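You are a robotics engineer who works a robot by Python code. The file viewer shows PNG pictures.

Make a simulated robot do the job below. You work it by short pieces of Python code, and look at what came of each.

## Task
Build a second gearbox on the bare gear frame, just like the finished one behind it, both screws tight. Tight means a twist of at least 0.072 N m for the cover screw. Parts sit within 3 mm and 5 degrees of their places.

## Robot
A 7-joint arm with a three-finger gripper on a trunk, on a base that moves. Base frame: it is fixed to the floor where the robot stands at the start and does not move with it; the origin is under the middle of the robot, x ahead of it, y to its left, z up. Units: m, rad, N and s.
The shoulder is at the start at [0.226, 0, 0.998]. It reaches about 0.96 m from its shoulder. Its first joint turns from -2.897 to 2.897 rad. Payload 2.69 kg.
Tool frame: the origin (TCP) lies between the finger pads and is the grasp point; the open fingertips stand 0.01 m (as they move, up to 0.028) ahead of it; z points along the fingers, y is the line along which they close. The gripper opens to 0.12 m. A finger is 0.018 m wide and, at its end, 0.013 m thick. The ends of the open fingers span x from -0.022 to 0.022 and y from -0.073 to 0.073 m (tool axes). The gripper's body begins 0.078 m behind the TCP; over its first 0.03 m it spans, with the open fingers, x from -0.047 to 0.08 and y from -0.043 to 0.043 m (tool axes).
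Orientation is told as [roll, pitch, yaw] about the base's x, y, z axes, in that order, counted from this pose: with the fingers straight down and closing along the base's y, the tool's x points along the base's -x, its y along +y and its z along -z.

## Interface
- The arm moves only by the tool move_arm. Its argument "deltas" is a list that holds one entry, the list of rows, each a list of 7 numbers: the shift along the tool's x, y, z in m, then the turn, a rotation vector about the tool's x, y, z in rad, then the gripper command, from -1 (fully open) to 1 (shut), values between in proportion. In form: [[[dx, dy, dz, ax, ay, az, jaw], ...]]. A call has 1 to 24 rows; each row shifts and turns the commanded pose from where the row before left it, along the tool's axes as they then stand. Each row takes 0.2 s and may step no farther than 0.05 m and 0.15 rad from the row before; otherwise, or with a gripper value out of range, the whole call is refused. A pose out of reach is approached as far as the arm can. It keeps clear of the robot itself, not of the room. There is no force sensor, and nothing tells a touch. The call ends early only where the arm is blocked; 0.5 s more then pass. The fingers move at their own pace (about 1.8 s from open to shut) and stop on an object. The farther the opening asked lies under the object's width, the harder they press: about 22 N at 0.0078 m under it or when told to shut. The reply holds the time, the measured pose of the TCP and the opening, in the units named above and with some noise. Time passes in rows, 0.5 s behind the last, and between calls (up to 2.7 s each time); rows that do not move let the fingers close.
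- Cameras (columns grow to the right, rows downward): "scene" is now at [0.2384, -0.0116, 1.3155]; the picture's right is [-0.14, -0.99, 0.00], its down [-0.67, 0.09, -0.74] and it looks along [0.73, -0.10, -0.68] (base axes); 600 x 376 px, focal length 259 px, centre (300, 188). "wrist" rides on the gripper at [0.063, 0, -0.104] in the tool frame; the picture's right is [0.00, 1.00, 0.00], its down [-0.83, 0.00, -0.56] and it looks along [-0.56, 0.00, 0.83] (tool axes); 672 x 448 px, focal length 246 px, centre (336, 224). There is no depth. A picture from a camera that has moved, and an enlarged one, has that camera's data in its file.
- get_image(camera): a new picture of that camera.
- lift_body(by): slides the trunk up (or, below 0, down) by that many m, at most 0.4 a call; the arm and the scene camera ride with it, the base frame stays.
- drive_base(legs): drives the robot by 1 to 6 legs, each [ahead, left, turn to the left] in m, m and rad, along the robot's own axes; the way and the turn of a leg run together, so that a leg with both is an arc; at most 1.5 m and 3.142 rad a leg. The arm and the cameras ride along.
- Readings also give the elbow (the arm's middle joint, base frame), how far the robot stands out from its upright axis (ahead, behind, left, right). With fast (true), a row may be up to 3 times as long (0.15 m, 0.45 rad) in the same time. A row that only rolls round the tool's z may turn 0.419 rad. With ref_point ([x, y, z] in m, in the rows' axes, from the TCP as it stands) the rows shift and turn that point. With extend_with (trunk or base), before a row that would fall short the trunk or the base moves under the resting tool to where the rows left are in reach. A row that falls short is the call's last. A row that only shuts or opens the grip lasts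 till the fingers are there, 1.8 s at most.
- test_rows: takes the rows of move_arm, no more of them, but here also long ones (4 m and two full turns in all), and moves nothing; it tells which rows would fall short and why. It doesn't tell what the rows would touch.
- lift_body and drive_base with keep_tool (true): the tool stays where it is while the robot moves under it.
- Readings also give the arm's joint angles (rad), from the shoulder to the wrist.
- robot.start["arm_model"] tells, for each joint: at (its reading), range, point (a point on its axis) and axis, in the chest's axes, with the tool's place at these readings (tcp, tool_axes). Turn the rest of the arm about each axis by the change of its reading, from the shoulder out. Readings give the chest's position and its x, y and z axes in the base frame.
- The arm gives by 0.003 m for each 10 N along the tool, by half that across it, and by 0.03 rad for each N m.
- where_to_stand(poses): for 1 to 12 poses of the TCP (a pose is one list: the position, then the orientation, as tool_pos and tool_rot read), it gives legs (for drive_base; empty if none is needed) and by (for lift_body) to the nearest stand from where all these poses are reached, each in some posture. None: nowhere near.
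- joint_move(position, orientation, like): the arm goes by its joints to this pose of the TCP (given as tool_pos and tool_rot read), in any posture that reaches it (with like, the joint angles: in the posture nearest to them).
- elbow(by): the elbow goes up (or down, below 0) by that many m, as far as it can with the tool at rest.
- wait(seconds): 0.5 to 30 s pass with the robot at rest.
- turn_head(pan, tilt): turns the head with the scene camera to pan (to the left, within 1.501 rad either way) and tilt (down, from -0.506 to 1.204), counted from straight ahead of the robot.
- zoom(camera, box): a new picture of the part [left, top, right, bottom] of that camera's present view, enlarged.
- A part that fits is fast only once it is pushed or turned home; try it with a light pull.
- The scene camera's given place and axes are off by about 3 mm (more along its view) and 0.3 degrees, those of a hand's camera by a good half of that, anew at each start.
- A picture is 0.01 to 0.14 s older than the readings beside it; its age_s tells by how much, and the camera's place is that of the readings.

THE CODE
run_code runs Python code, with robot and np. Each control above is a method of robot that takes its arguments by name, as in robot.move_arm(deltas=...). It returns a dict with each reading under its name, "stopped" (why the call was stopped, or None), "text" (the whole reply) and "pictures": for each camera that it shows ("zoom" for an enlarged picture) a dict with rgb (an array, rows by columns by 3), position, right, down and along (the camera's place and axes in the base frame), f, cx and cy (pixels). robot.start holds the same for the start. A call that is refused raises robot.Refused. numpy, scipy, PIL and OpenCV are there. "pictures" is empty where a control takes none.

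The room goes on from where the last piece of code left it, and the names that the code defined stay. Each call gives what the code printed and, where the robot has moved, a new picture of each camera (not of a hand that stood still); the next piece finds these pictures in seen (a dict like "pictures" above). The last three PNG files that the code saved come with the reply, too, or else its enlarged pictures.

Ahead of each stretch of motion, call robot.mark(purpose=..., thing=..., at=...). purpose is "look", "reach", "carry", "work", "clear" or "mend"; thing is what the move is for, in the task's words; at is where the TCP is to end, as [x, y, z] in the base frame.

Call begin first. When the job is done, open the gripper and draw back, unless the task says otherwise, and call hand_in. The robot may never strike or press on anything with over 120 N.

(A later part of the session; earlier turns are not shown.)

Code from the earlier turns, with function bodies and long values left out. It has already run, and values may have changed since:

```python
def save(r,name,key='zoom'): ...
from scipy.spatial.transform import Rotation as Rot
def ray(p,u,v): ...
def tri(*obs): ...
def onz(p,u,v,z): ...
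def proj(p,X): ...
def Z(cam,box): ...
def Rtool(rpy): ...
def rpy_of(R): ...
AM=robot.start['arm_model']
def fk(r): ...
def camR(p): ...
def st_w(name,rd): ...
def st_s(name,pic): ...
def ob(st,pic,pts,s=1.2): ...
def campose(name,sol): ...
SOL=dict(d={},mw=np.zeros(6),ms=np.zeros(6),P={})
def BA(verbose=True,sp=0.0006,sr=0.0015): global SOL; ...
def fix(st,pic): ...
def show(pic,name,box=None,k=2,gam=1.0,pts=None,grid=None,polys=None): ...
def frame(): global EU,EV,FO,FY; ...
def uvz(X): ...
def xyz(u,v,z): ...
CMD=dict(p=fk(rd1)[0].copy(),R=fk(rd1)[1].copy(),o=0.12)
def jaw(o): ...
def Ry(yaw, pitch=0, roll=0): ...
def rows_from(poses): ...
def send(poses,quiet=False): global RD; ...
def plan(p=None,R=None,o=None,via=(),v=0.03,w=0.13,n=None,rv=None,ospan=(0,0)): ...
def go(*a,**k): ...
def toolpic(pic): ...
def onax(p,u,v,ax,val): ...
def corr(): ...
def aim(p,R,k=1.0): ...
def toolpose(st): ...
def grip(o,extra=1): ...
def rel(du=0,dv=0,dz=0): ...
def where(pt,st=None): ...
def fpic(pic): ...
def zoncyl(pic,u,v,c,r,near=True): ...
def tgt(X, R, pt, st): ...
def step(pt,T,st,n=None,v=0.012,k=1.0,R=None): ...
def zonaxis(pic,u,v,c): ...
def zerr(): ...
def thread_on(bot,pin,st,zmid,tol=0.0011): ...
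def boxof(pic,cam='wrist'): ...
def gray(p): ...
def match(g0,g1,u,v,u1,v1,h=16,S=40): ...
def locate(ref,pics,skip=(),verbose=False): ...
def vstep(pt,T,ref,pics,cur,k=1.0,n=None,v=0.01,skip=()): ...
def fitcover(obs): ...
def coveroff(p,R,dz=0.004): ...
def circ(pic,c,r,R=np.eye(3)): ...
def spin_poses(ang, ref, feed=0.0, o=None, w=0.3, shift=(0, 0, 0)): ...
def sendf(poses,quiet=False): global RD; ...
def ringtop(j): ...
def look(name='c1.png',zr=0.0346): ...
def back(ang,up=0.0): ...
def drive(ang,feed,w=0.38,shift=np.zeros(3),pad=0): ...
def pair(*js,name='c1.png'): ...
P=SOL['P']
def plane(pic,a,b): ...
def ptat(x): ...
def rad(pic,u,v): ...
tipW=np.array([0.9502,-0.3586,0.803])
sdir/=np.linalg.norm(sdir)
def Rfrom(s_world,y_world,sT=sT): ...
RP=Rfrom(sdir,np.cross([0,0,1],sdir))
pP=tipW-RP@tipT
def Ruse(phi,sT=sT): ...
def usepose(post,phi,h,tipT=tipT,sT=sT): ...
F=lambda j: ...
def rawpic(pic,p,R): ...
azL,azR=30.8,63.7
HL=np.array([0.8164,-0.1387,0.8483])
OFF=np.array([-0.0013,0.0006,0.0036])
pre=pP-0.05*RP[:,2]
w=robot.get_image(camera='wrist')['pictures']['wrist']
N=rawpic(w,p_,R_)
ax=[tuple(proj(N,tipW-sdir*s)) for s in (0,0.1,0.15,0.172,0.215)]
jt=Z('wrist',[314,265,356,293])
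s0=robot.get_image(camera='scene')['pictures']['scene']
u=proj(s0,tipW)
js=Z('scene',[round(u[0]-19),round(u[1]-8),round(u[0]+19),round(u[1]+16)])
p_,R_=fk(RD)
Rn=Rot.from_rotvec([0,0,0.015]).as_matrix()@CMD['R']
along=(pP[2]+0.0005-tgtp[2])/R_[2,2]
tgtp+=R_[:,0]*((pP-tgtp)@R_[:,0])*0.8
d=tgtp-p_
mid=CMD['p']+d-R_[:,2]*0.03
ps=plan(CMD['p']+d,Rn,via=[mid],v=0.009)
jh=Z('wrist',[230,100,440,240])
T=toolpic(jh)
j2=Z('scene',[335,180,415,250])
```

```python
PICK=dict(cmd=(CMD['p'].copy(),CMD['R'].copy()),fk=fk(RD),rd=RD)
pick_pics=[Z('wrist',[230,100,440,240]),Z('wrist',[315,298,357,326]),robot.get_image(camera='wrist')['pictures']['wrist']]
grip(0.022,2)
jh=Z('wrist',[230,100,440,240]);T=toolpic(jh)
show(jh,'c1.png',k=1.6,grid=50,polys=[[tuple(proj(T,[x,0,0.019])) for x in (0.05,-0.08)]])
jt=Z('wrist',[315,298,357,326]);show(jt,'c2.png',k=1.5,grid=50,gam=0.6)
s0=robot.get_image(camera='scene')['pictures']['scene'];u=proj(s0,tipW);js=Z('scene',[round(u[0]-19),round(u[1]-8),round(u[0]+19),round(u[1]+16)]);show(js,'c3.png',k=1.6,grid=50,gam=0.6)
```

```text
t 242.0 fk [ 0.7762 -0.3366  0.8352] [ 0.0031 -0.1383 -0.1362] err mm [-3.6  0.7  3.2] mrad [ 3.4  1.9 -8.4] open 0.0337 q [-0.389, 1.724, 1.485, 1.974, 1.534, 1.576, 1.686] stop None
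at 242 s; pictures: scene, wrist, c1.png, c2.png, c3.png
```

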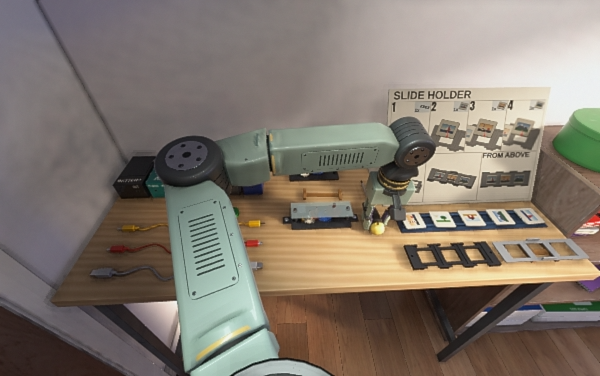

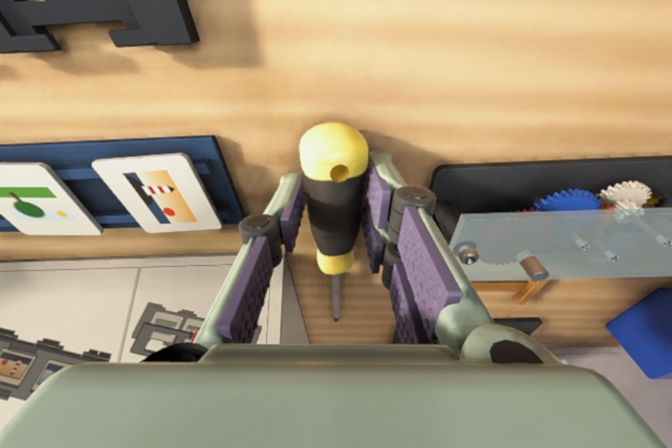

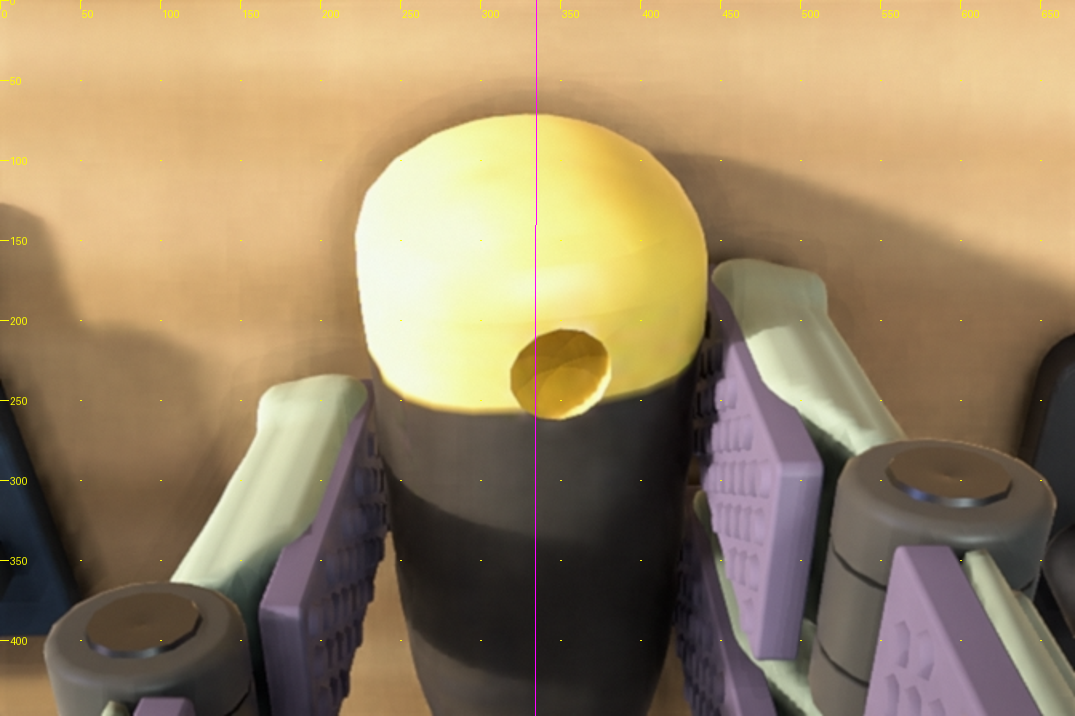

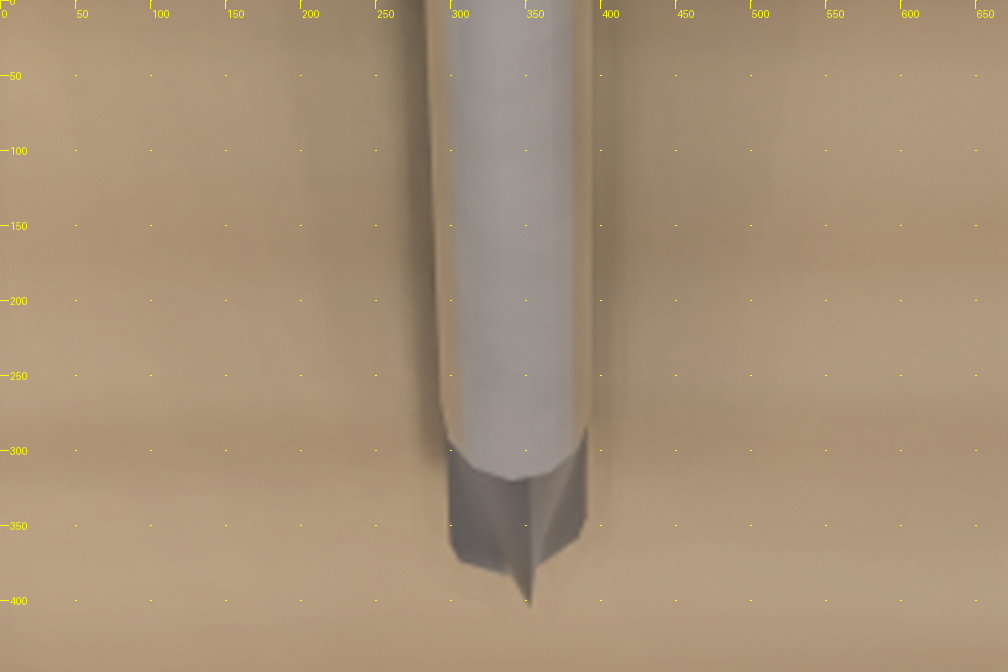

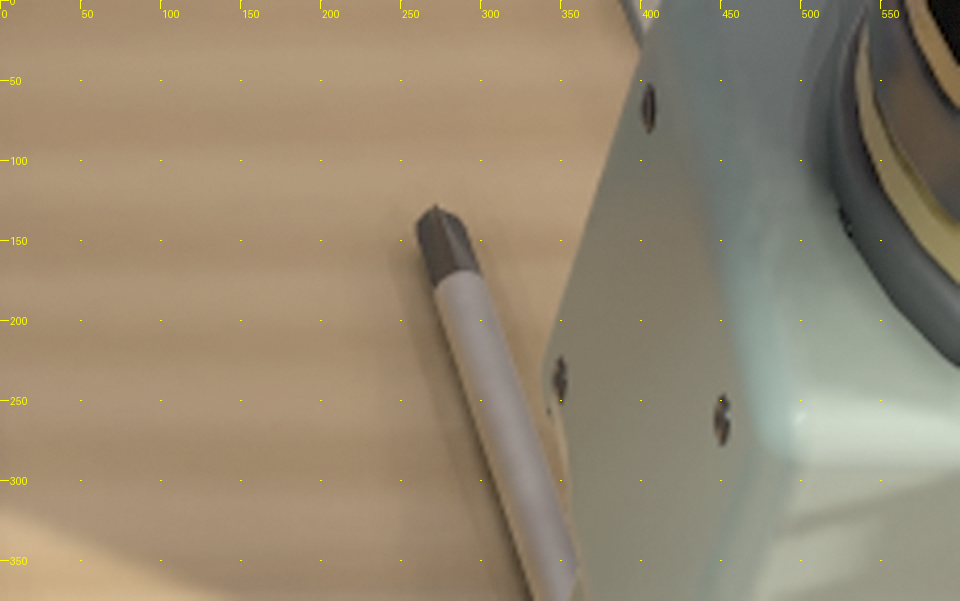

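```python
print(np.array(AM['point']).round(3),np.array(AM['axis']).round(2),AM['tcp'],AM['range'])
def joints_xyz(q,r=None):
    r=r or RD
    dq=np.array(q)-np.array(AM['at']);pts=[np.array(x,float) for x in AM['point']]+[np.array(AM['tcp'],float)]
    for i in range(6,-1,-1):
        a=np.array(AM['axis'][i]);a=a/np.linalg.norm(a);Q=Rot.from_rotvec(a*dq[i]).as_matrix();c=np.array(AM['point'][i])
        for k in range(i+1,8): pts[k]=c+Q@(pts[k]-c)
    C=Rot.from_matrix(np.array(r['chest axes']).T).as_matrix()
    return np.array([np.array(r['chest position'])+C@x for x in pts])
J=joints_xyz(RD['joint angles']);p_,R_=fk(RD);print(J,(J-p_)@R_)
# shaft/bit boundary centre, both views
Nw=rawpic(jt,p_,R_)
S=dict(js);d=SOL['d'].get('S34');print('S34 d',d)
Ss=fix('S34',js)
Xb,res=tri((Nw,343.5,288),(Ss,285.5,178));print('bit base',Xb,res,'tool',(Xb-p_)@R_)
Xt=onz(Ss,271,130,0.803);print('tip',Xt,(Xt-p_)@R_)
print('shaft dia',96/jt['f']*np.linalg.norm(Xb-Nw['position']))
```

```text
[[ 0.1    0.     0.1  ]
 [ 0.1    0.     0.   ]
 [ 0.182  0.062  0.033]
 [ 0.385  0.181  0.129]
 [ 0.419  0.081  0.186]
 [ 0.428 -0.149  0.27 ]
 [ 0.428 -0.149  0.2  ]] [[ 0.    0.   -1.  ]
 [ 0.61 -0.79  0.  ]
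 [ 0.76  0.58  0.31]
 [ 0.53 -0.27 -0.8 ]
 [ 0.04 -0.94  0.34]
 [ 1.    0.04  0.  ]
 [ 0.   -0.   -1.  ]] [0.4282, -0.149, 0.0348] [[-2.86234, 2.86234], [-1.15192, 2.16421], [-2.56563, 2.56563], [0.03491, 2.56563], [-2.86234, 2.86234], [-2.00713, 2.00713], [-3.00197, 3.00197]]
[[ 0.3752 -0.0746  1.0978]
 [ 0.3752 -0.0746  0.9978]
 [ 0.474  -0.0342  1.0143]
 [ 0.7173  0.0276  1.0558]
 [ 0.7495 -0.0882  1.0639]
 [ 0.744  -0.3329  1.0683]
 [ 0.7536 -0.3341  0.999 ]
 [ 0.7762 -0.3366  0.8352]] [[ 0.3926  0.2061 -0.3192]
 [ 0.4063  0.2058 -0.2201]
 [ 0.3126  0.2593 -0.2236]
 [ 0.0764  0.3536 -0.2323]
 [ 0.0281  0.2431 -0.2341]
 [ 0.     -0.     -0.2354]
 [-0.     -0.0001 -0.1654]
 [ 0.      0.      0.    ]]
S34 d [ 0.      0.     -0.      0.0001  0.      0.    ]
bit base [ 0.9321 -0.3552  0.8059] [0.0009 0.0009] tool [-0.1514  0.0026  0.0507]
tip [ 0.9482 -0.3574  0.803 ] [-0.1671  0.0025  0.0558]
shaft dia 0.006439818011910137
at 242 s; pictures: none, as the robot has not moved
```

```python
tipT=np.array([-0.167,0.001,0.0555]);gT=np.array([0,0,0.018]);sT=(tipT-gT)/np.linalg.norm(tipT-gT)
def upose(H,phi,h):
    R=Ruse(np.radians(phi),sT);return np.array([H[0],H[1],h])-R@tipT,R
def tocmd(p,R,p_=None,R_=None):
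    if p_ is None: p_,R_=fk(RD)
    return p-(p_-CMD['p']),R
def smooth(t): t=np.clip(t,0,1);return t*t*(3-2*t)
def trap(t,a=0.2): t=np.clip(t,0,1);return np.where(t<a,t*t/(2*a),np.where(t>1-a,1-a-(1-t)**2/(2*a),t-a/2))/(1-a)
phiL=azL-11-90
pE,RE=upose(HL,phiL,0.880);pE,RE=tocmd(pE,RE)
p0,R0c=CMD['p'].copy(),CMD['R'].copy()
rv=Rot.from_matrix(RE@R0c.T).as_rotvec();print(phiL,pE,rv,np.linalg.norm(rv))
n=22;ps=[]
B=np.array([p0,p0+[-0.012,0,0.12],[0.785,-0.25,1.07],pE])
for k in range(1,n+1):
    t=k/n;e=float(trap(t,0.2));b=np.array([(1-e)**3,3*e*(1-e)**2,3*e*e*(1-e),e**3])
    er=float(trap((t-0.18)/0.82,0.2))
    ps.append((b@B,Rot.from_rotvec(rv*er).as_matrix()@R0c,0.022))
for p,R,o in ps: print(p.round(3),'tip',(p+R@tipT).round(3),'wrist',(p-R[:,2]*0.235).round(3))
rows=rows_from(ps);print(max(np.linalg.norm(r[:3]) for r in rows),max(np.linalg.norm(r[3:6]) for r in rows))
print(robot.test_rows(deltas=[rows])['text'])
```

```text
-70.2 [ 0.814  -0.1229  1.052 ] [-1.3507  1.0771  1.5944] 2.3508943527652617
[ 0.78  -0.337  0.834] tip [ 0.951 -0.358  0.803] wrist [ 0.747 -0.333  1.067]
[ 0.779 -0.337  0.841] tip [ 0.951 -0.358  0.81 ] wrist [ 0.746 -0.333  1.074]
[ 0.778 -0.336  0.853] tip [ 0.95  -0.357  0.821] wrist [ 0.745 -0.332  1.086]
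[ 0.777 -0.335  0.869] tip [ 0.949 -0.356  0.837] wrist [ 0.744 -0.33   1.102]
[ 0.776 -0.331  0.889] tip [ 0.948 -0.349  0.855] wrist [ 0.746 -0.324  1.122]
[ 0.776 -0.326  0.908] tip [ 0.947 -0.337  0.87 ] wrist [ 0.753 -0.311  1.141]
[ 0.776 -0.319  0.927] tip [ 0.946 -0.32   0.88 ] wrist [ 0.763 -0.29   1.16 ]
[ 0.777 -0.311  0.945] tip [ 0.942 -0.299  0.886] wrist [ 0.777 -0.262  1.175]
[ 0.778 -0.301  0.962] tip [ 0.937 -0.278  0.89 ] wrist [ 0.788 -0.23   1.186]
[ 0.78  -0.29   0.979] tip [ 0.929 -0.257  0.892] wrist [ 0.797 -0.197  1.194]
[ 0.782 -0.278  0.994] tip [ 0.92  -0.238  0.893] wrist [ 0.803 -0.163  1.198]
[ 0.784 -0.264  1.007] tip [ 0.91  -0.22   0.893] wrist [ 0.806 -0.129  1.198]
[ 0.787 -0.25   1.02 ] tip [ 0.898 -0.203  0.892] wrist [ 0.807 -0.094  1.195]
[ 0.79  -0.234  1.03 ] tip [ 0.886 -0.189  0.89 ] wrist [ 0.804 -0.061  1.189]
[ 0.793 -0.217  1.039] tip [ 0.874 -0.176  0.888] wrist [ 0.799 -0.029  1.18 ]
[ 0.797 -0.199  1.046] tip [ 0.862 -0.164  0.886] wrist [0.791 0.001 1.169]
[ 0.801 -0.18   1.051] tip [ 0.851 -0.155  0.884] wrist [0.781 0.029 1.155]
[ 0.805 -0.161  1.053] tip [ 0.84  -0.146  0.881] wrist [0.769 0.054 1.14 ]
[ 0.809 -0.145  1.054] tip [ 0.83  -0.143  0.879] wrist [0.755 0.073 1.124]
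[ 0.812 -0.133  1.053] tip [ 0.824 -0.141  0.878] wrist [0.745 0.085 1.113]
[ 0.813 -0.125  1.052] tip [ 0.821 -0.14   0.877] wrist [0.738 0.091 1.106]
[ 0.814 -0.123  1.052] tip [ 0.82  -0.139  0.877] wrist [0.736 0.093 1.103]
0.020222773580525908 0.16289456435457833
every row is in reach
at 242 s; pictures: scene, wrist
```

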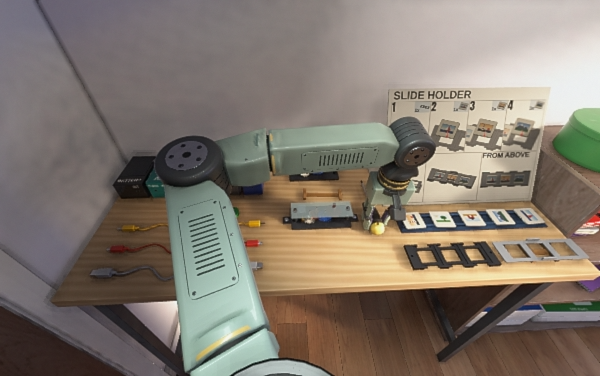

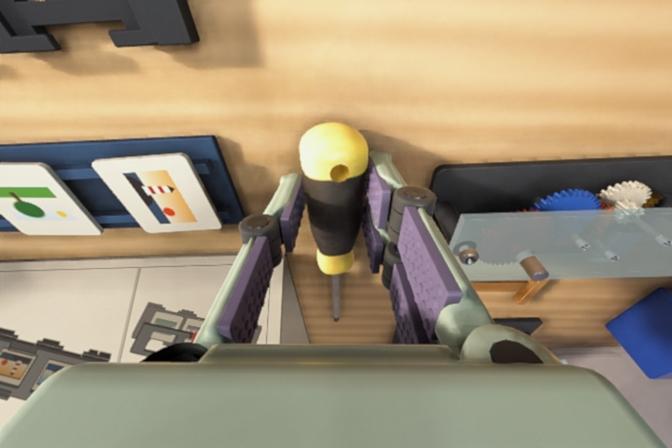

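```python
n=24;ps=[]
for k in range(1,n+1):
    t=k/n;e=float(trap(t,0.2));b=np.array([(1-e)**3,3*e*(1-e)**2,3*e*e*(1-e),e**3])
    er=float(trap((t-0.16)/0.84,0.2))
    ps.append((b@B,Rot.from_rotvec(rv*er).as_matrix()@R0c,0.022))
rows=rows_from(ps);print(max(np.linalg.norm(r[3:6]) for r in rows),min((p+R@tipT)[2] for p,R,o in ps[8:]))
robot.mark(purpose='carry',thing='screwdriver',at=list(map(float,upose(HL,phiL,0.847)[0])))
send(ps)
p_,R_=fk(RD);print('tip',p_+R_@tipT,'axis',R_@sT)
jt=Z('wrist',[315,298,357,326]);show(jt,'c1.png',k=1.5,grid=50,gam=0.6)
jw=Z('wrist',[273,260,399,344]);show(jw,'c2.png',k=1.5,grid=50,gam=0.7)
js=Z('scene',[257,165,337,215]);show(js,'c3.png',k=1.8,grid=50,gam=0.8)
```

```text
0.14576477881729086 0.8768489319722256
t 247.2 fk [ 0.8129 -0.1234  1.0542] [-0.0336  1.3528  1.8796] err mm [-1.2 -0.5  2.2] mrad [-2.3 -2.4 -4. ] open 0.0337 q [-1.312, 1.213, 1.009, 2.128, 0.988, 1.004, 0.503] stop None
tip [ 0.8192 -0.1404  0.8791] axis [ 0.0024 -0.0024 -1.    ]
at 247 s; pictures: scene, wrist, c1.png, c2.png, c3.png
```

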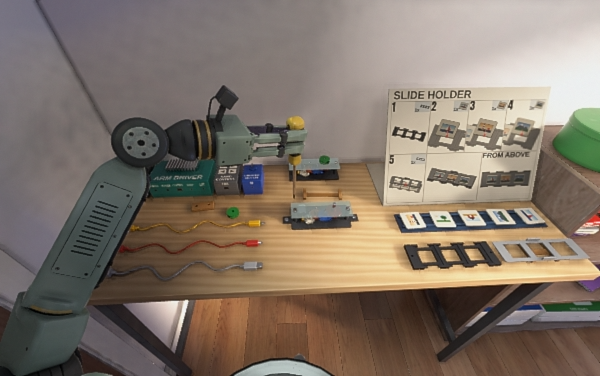

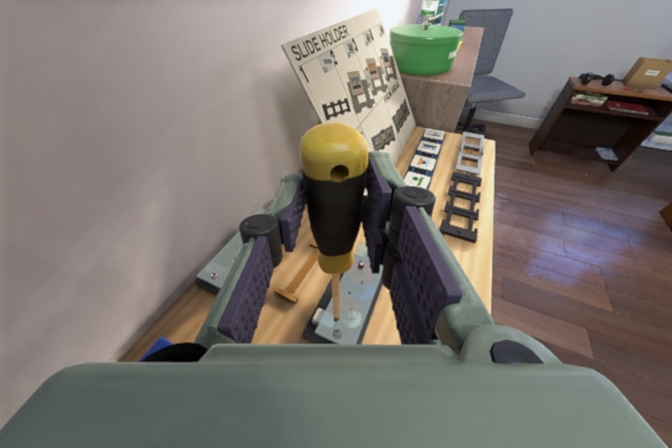

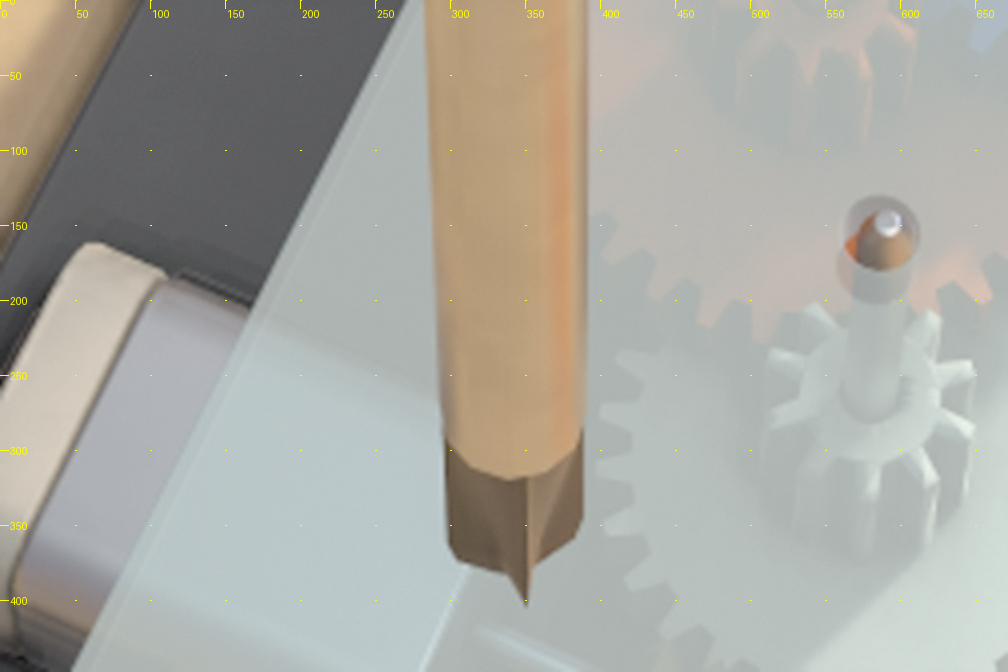

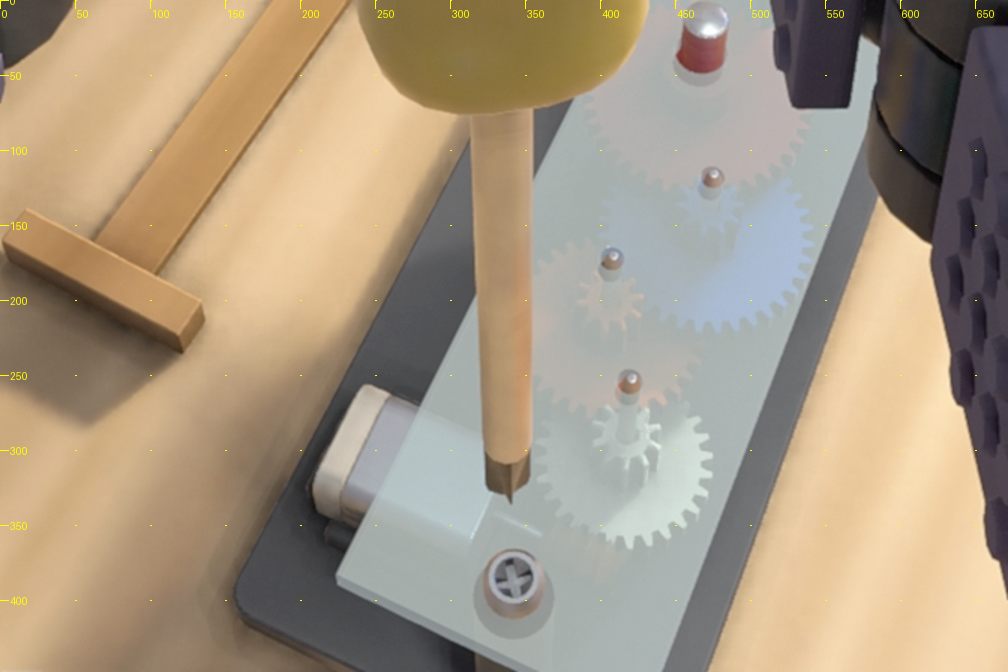

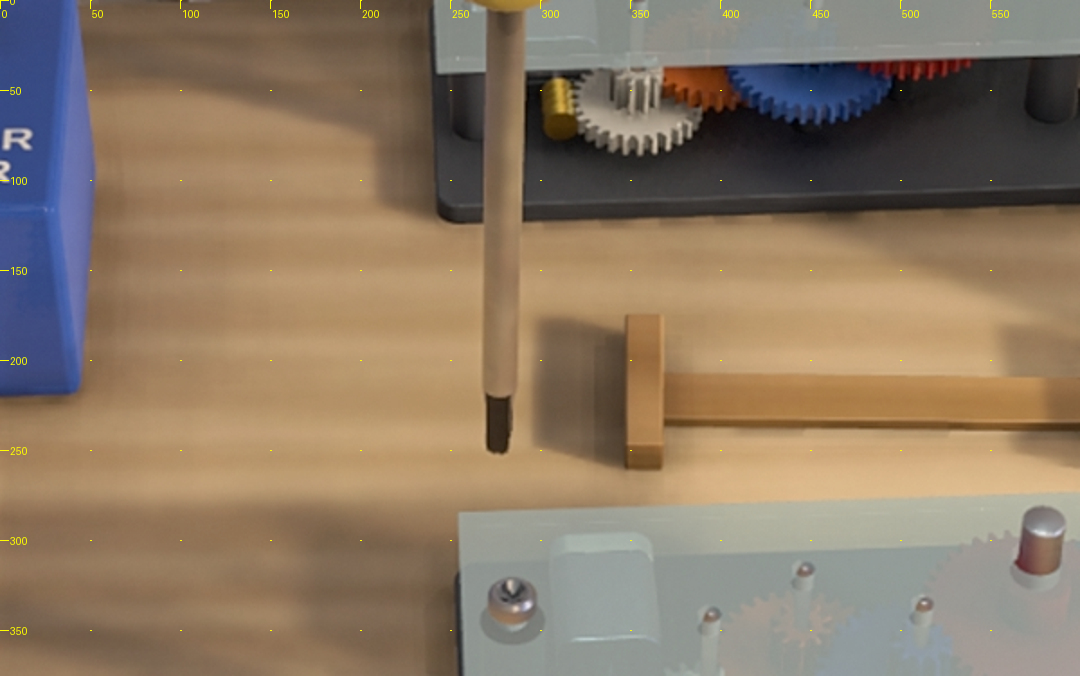

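```python
js=Z('scene',[276,189,314,213]);show(js,'c1.png',k=1.8,grid=50,gam=0.6)
jw=Z('wrist',[315,313,357,341]);show(jw,'c2.png',k=1.5,grid=50,gam=0.8)
jsh=Z('scene',[256,110,336,175]);show(jsh,'c3.png',k=1.6,grid=50,gam=0.8)
```

```text
at 247 s; pictures: c1.png, c2.png, c3.png
```

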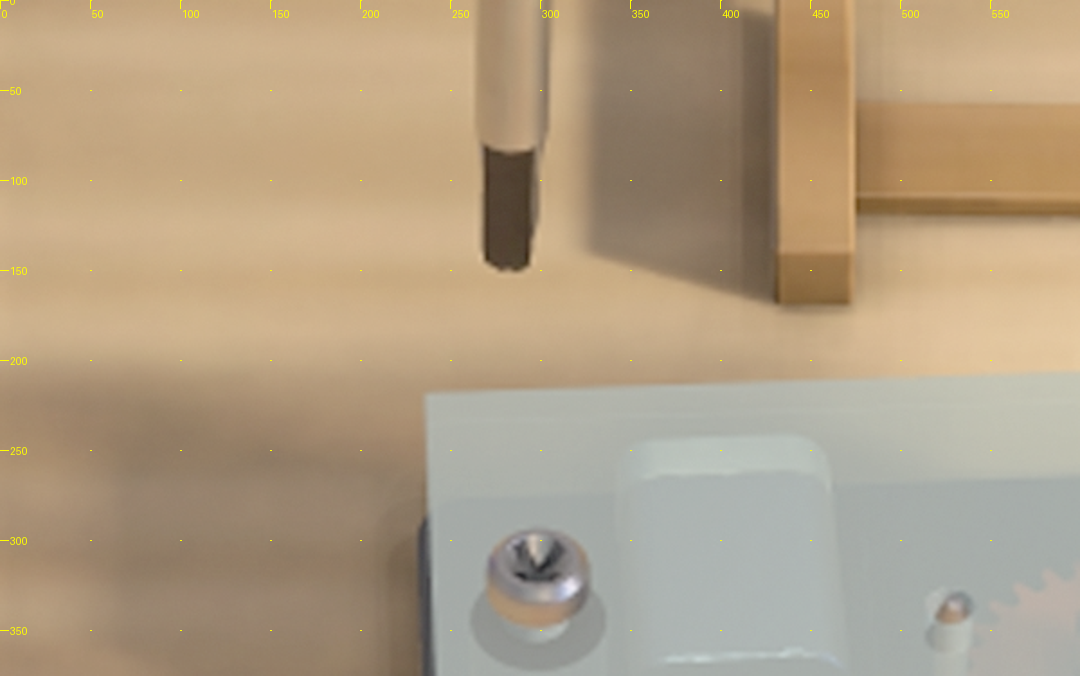

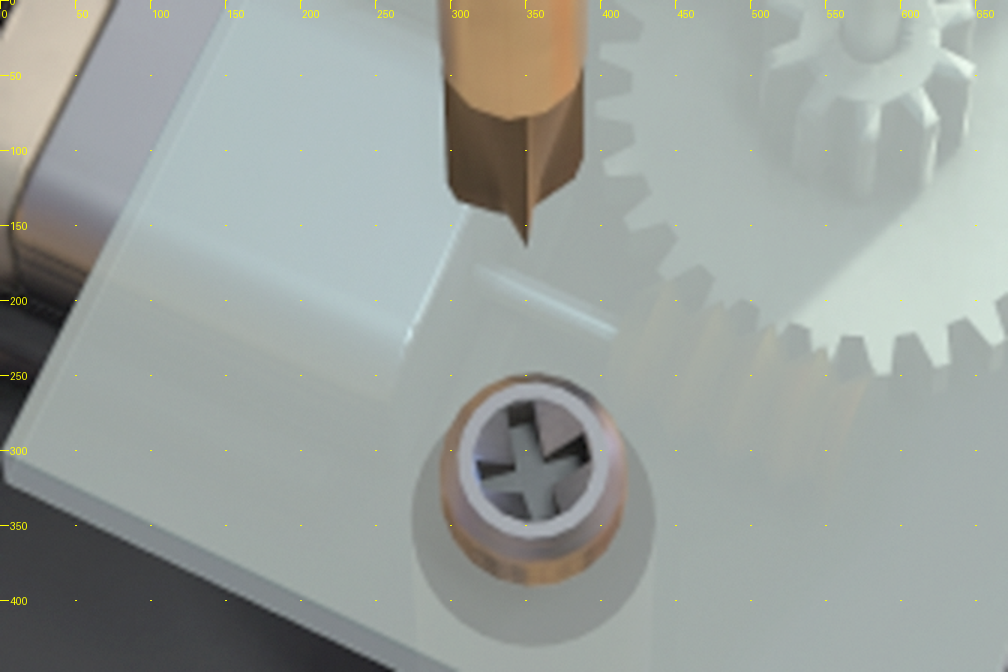

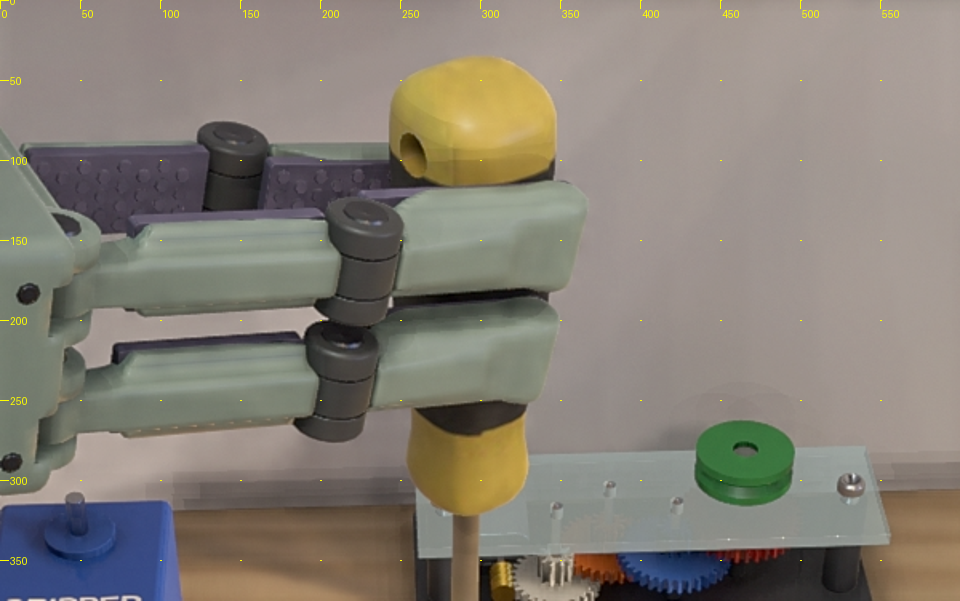

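```python
def anchor(pic,uv,X):
    # shift the camera sideways so that pixel uv looks at X
    o,d=ray(pic,*uv);v=np.array(X)-o;sh=v-d*(v@d);q=dict(pic);q['position']=o+sh;return q,sh
def samecam(q,pic):
    r=dict(pic);r.update({k:q[k] for k in('position','right','down','along')});return r
def plane(*obs):
    (p1,u1,v1),(p2,u2,v2)=obs;o,a=ray(p1,u1,v1);_,b=ray(p2,u2,v2);n=np.cross(a,b);n/=np.linalg.norm(n);return n,n@o
def axis_at(A,B,z):
    M=np.array([A[0],B[0],[0,0,1]]);return np.linalg.solve(M,[A[1],B[1],z])
p_,R_=fk(RD)
Wq,sh=anchor(rawpic(jw,p_,R_),(355.5,306.5),HL);print('wrist shift mm',sh*1000)
Sq,sh2=anchor(fix('S34',js),(299,309),HL);print('scene shift mm',sh2*1000)
A=plane((Wq,342.5,47),(samecam(Wq,jt),337.5,0))
Bp=plane((Sq,284.5,40),(samecam(Sq,jsh),291.5,330))
for z in (0.8483,0.88,0.90,1.0,1.05): print(z,(axis_at(A,Bp,z)-HL)*1000)
c=axis_at(A,Bp,0.885)
print('bit bottom z',zonaxis(Sq,281,150,c),'boundary z',zonaxis(Sq,284.5,72,c),zonaxis(Wq,342.5,47,c))
Xb,res=tri((Wq,342.5,47),(Sq,284.5,72));print(Xb,res,(Xb-p_-sh)@R_)
```

```text
wrist shift mm [-0.6941  1.3569 -0.5455]
scene shift mm [-0.4371 -0.1338 -0.3878]
0.8483 [-0.5915  3.282   0.    ]
0.88 [-0.0923  2.4553 31.7   ]
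0.9 [ 0.2226  1.9337 51.7   ]
1.0 [  1.7972  -0.6741 151.7   ]
1.05 [  2.5845  -1.978  201.7   ]
bit bottom z (np.float64(0.8837011496516316), np.float64(0.0002030271817060417)) boundary z (np.float64(0.8999433343811651), np.float64(0.00045446005974420856)) (np.float64(0.8977784682866059), np.float64(7.04925395993877e-05))
[ 0.8164 -0.1363  0.8995] [0.0006 0.0006] [-0.1473  0.0019  0.0478]
at 247 s; pictures: none, as the robot has not moved
```

```python
q=samecam(Sq,jsh)
c=axis_at(A,Bp,0.885)
for (u,v) in [(295.5,90),(292,290),(291.5,330),(291,370)]:
    o,d=ray(q,u,v);t=(A[1]-A[0]@o)/(A[0]@d);X=o+t*d;print((X-HL)*1000,(X-p_-sh)@R_)
for (u,v) in [(285,10),(284.5,60),(282,110),(281,140)]:
    o,d=ray(Sq,u,v);t=(A[1]-A[0]@o)/(A[0]@d);X=o+t*d;print((X-HL)*1000,(X-p_-sh)@R_)
jh=Z('wrist',[230,100,440,240]);qh=samecam(Wq,jh)
jm=Z('wrist',[273,230,399,314]);qm=samecam(Wq,jm)
show(jh,'c1.png',k=1.5,grid=50,gam=0.7,polys=[[tuple(proj(qh,[*c[:2],z])) for z in (0.95,1.12)]])
show(jm,'c2.png',k=1.5,grid=50,gam=0.7,polys=[[tuple(proj(qm,[*c[:2],z])) for z in (0.885,1.05)]])
show(jsh,'c3.png',k=1.6,grid=50,gam=0.7,polys=[[tuple(proj(q,[*c[:2],z])) for z in (0.885,1.11)]])
```

```text
[  2.8012  -2.1899 224.884 ] [ 0.0234 -0.0005  0.0154]
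[  1.6542  -0.3862 145.8841] [-0.0541  0.0006  0.0304]
[  1.4234  -0.0551 127.964 ] [-0.0717  0.0008  0.0339]
[  1.1823   0.291  109.2325] [-0.0901  0.0011  0.0376]
[ 0.403   1.6432 63.6904] [-0.1349  0.0017  0.0459]
[ 0.2804  1.8128 53.7566] [-0.1446  0.0018  0.0479]
[ 0.0373  2.3001 43.7535] [-0.1545  0.0019  0.0495]
[-0.0815  2.5188 37.6067] [-0.1606  0.002   0.0506]
at 247 s; pictures: c1.png, c2.png, c3.png
```

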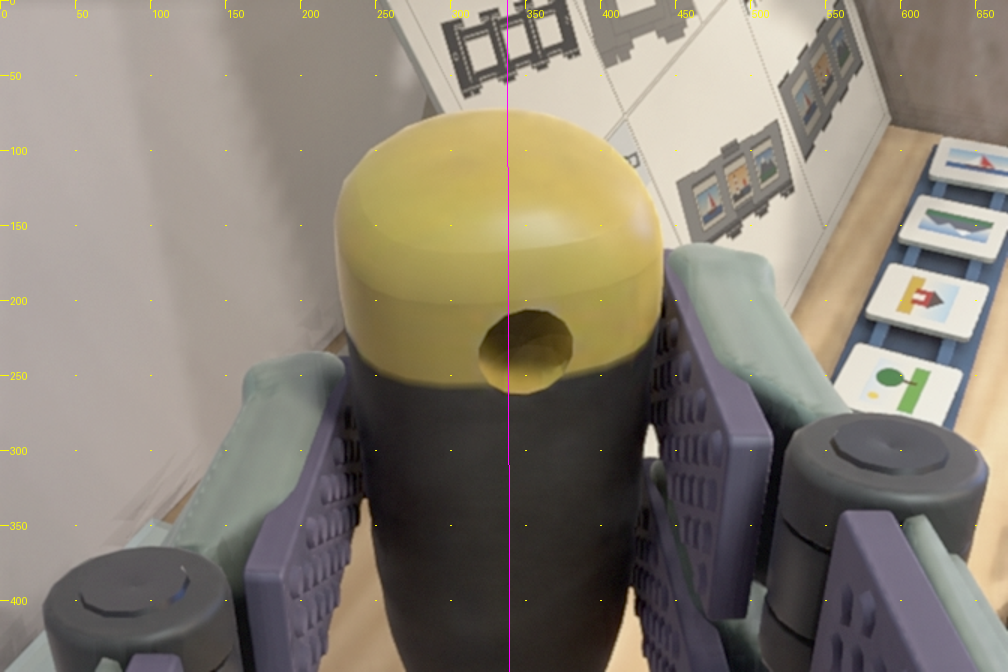

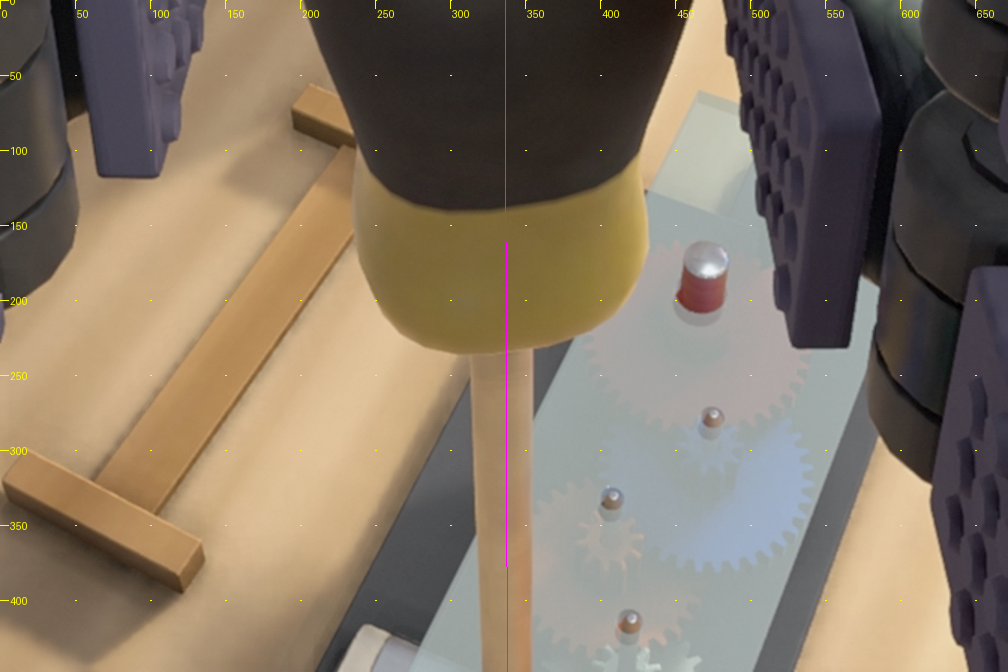

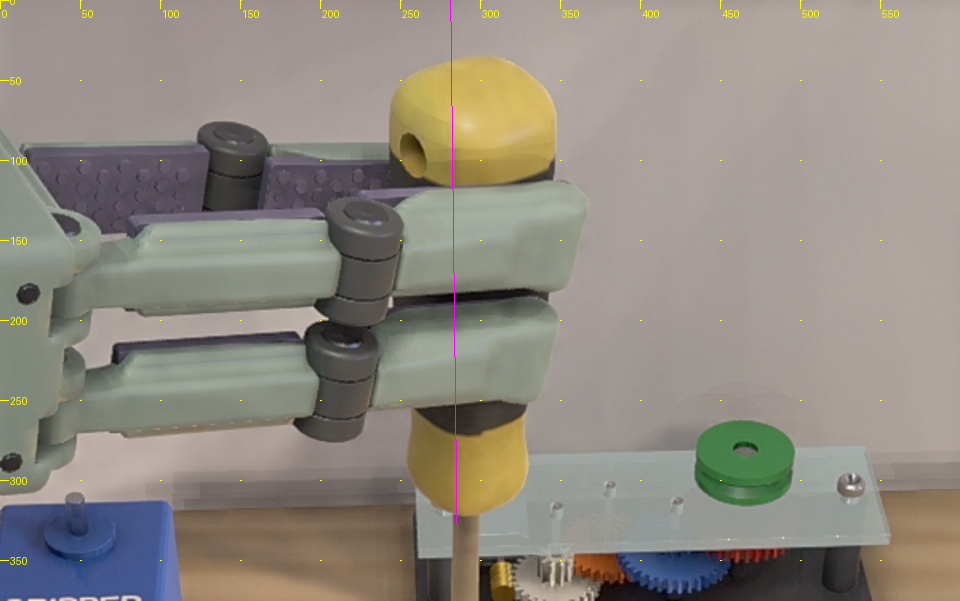

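```python
c=axis_at(A,Bp,0.885);up=axis_at(A,Bp,1.05)-c;up/=np.linalg.norm(up)
tipT=(c-p_-sh)@R_;sT=-(up@R_);print(tipT,sT)
rvc=np.cross(up,[0,0,1]);print(rvc)
def tipmove(d,rv=(0,0,0),n=6,o=None,a=0.25):
    c0=CMD['p']+CMD['R']@tipT;out=[]
    for k in range(1,n+1):
        e=float(trap(k/n,a));R=Rot.from_rotvec(np.array(rv)*e).as_matrix()@CMD['R']
        out.append((c0+np.array(d)*e-R@tipT,R,CMD['o'] if o is None else o))
    return out
ps=tipmove(HL+[0,0,0.006]-c,rvc,n=6)
send(ps+[ps[-1]]*2)
def two(H,bw=[315,305,357,333],name=True):
    global js,jw
    s0=robot.get_image(camera='scene')['pictures']['scene'];u=proj(s0,H+[0,0,0.008])
    js=Z('scene',[round(u[0]-19),round(u[1]-12),round(u[0]+19),round(u[1]+12)]);show(js,'c1.png',k=1.8,grid=50,gam=0.7)
    jw=Z('wrist',bw);show(jw,'c2.png',k=1.5,grid=50,gam=0.8)
two(HL)
```

```text
[-0.1614  0.002   0.051 ] [-0.9823  0.0134  0.1869]
[-0.0261 -0.0157  0.    ]
t 248.8 fk [ 0.8111 -0.1208  1.0222] [-0.0705  1.379   1.8443] err mm [-0.3  0.1  1.4] mrad [ 0.9 -1.4 -3.1] open 0.0337 q [-1.351, 1.121, 1.068, 2.159, 1.023, 1.002, 0.565] stop None
at 249 s; pictures: scene, wrist, c1.png, c2.png
```

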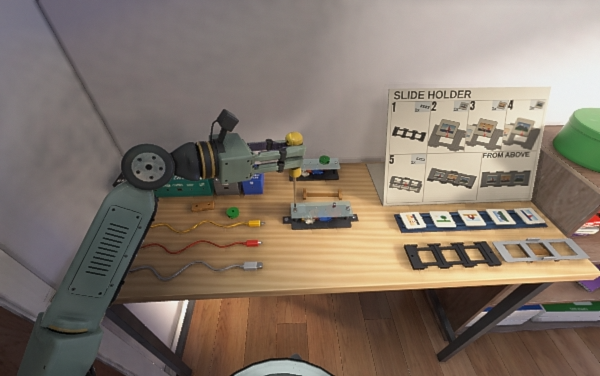

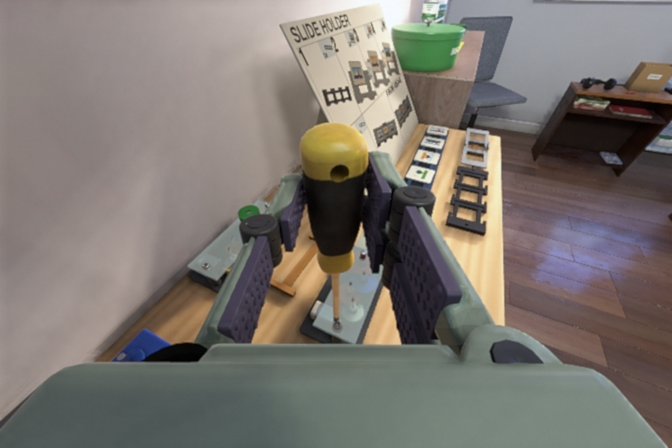

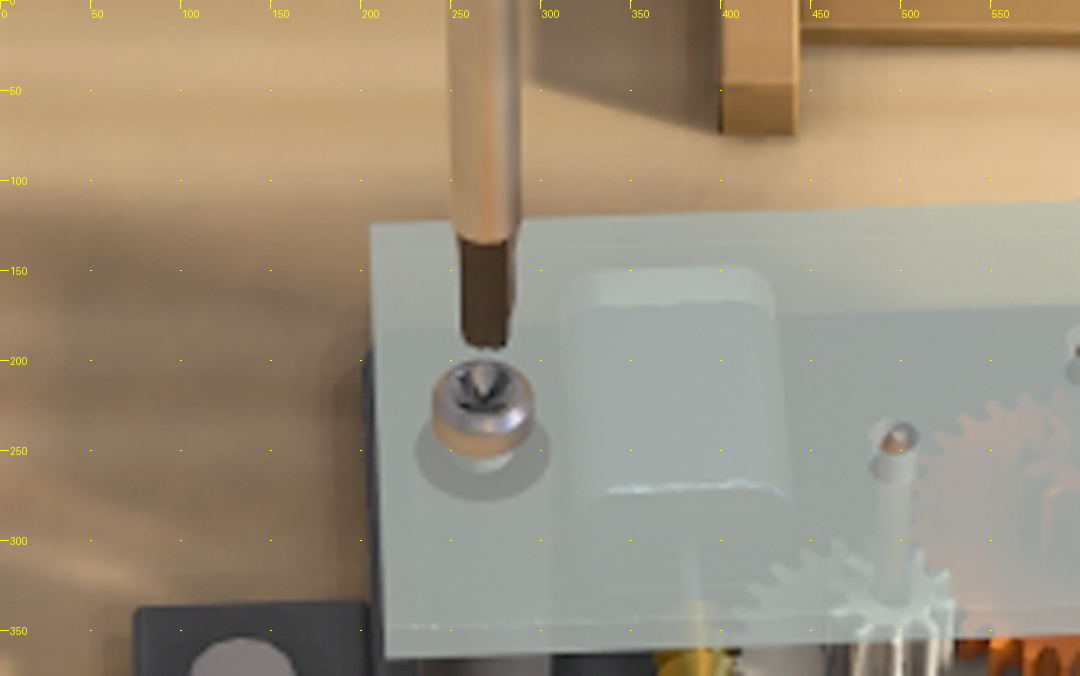

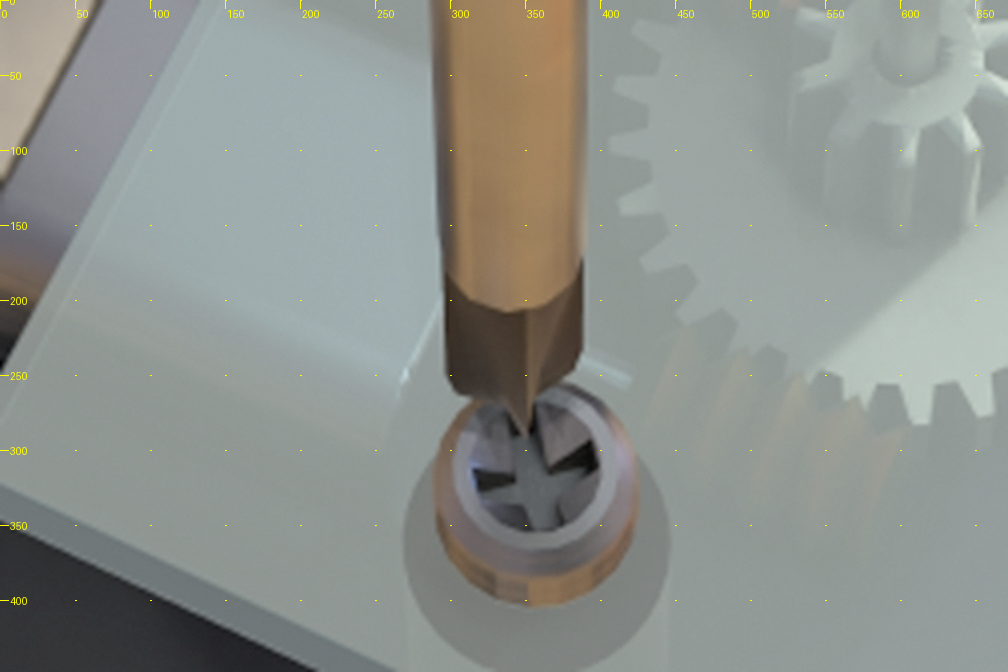

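```python
robot.mark(purpose='work',thing='left cover screw',at=list(map(float,fk(RD)[0]+[-0.0013,0.0004,-0.008])))
c0=CMD['p'].copy();ps=[]
for l,dz in [(0.5,1.0),(1,2.5),(1,4.2),(1,5.8),(1,7.0),(1,7.6),(1,7.6)]:
    ps.append((c0+np.array([-0.0013*l,0.0004*l,-dz/1000]),CMD['R'],CMD['o']))
send(ps);two(HL)
```

```text
t 250.3 fk [ 0.8097 -0.1205  1.016 ] [-0.0671  1.3785  1.8476] err mm [-0.4 -0.   2.9] mrad [ 1.1 -0.7 -3.2] open 0.0337 q [-1.36, 1.107, 1.079, 2.166, 1.03, 1.005, 0.572] stop None
at 250 s; pictures: scene, wrist, c1.png, c2.png
```

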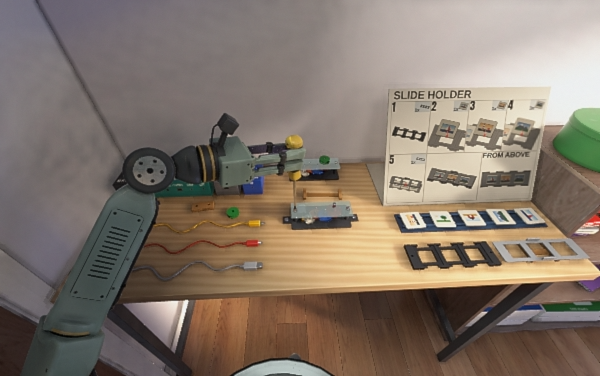

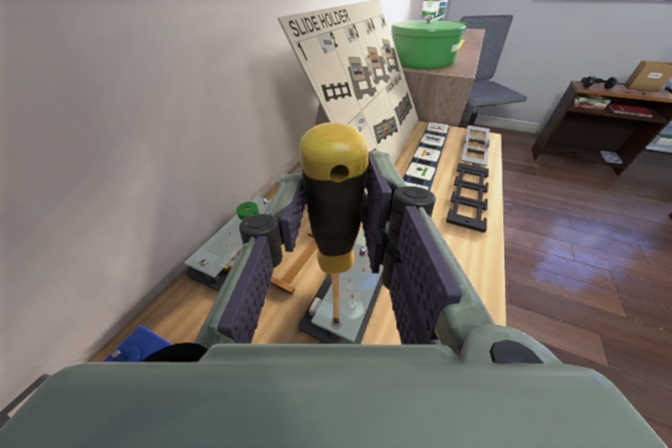

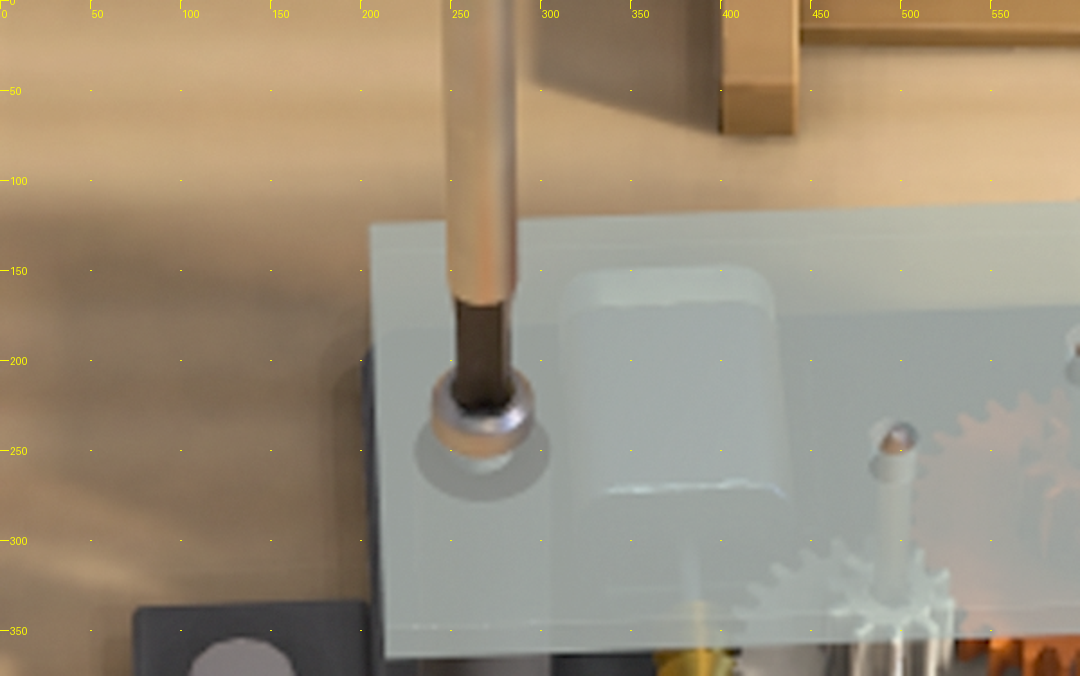

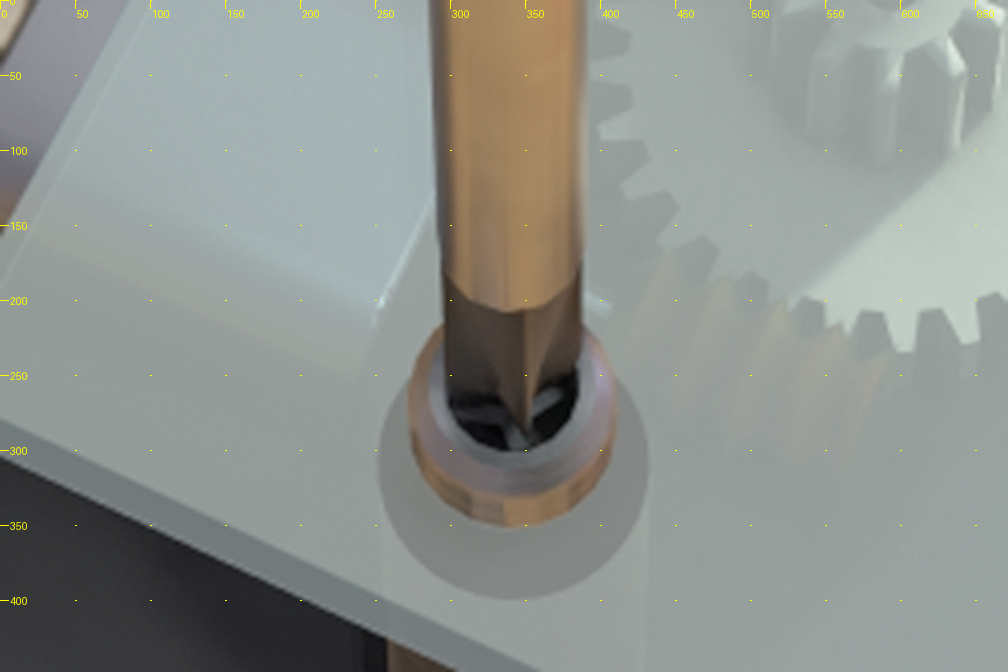

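```python
c0=CMD['p'].copy()
send([(c0+[0,0,-dz/1000],CMD['R'],CMD['o']) for dz in (1.0,2.0,2.5,2.5)]);two(HL)
```

```text
t 251.2 fk [ 0.8097 -0.1195  1.015 ] [-0.0751  1.3836  1.8414] err mm [-0.4  0.9  4.3] mrad [-3.4 -3.5 -1.5] open 0.0337 q [-1.363, 1.1, 1.082, 2.166, 1.031, 1.004, 0.578] stop None
at 251 s; pictures: scene, wrist, c1.png, c2.png
```

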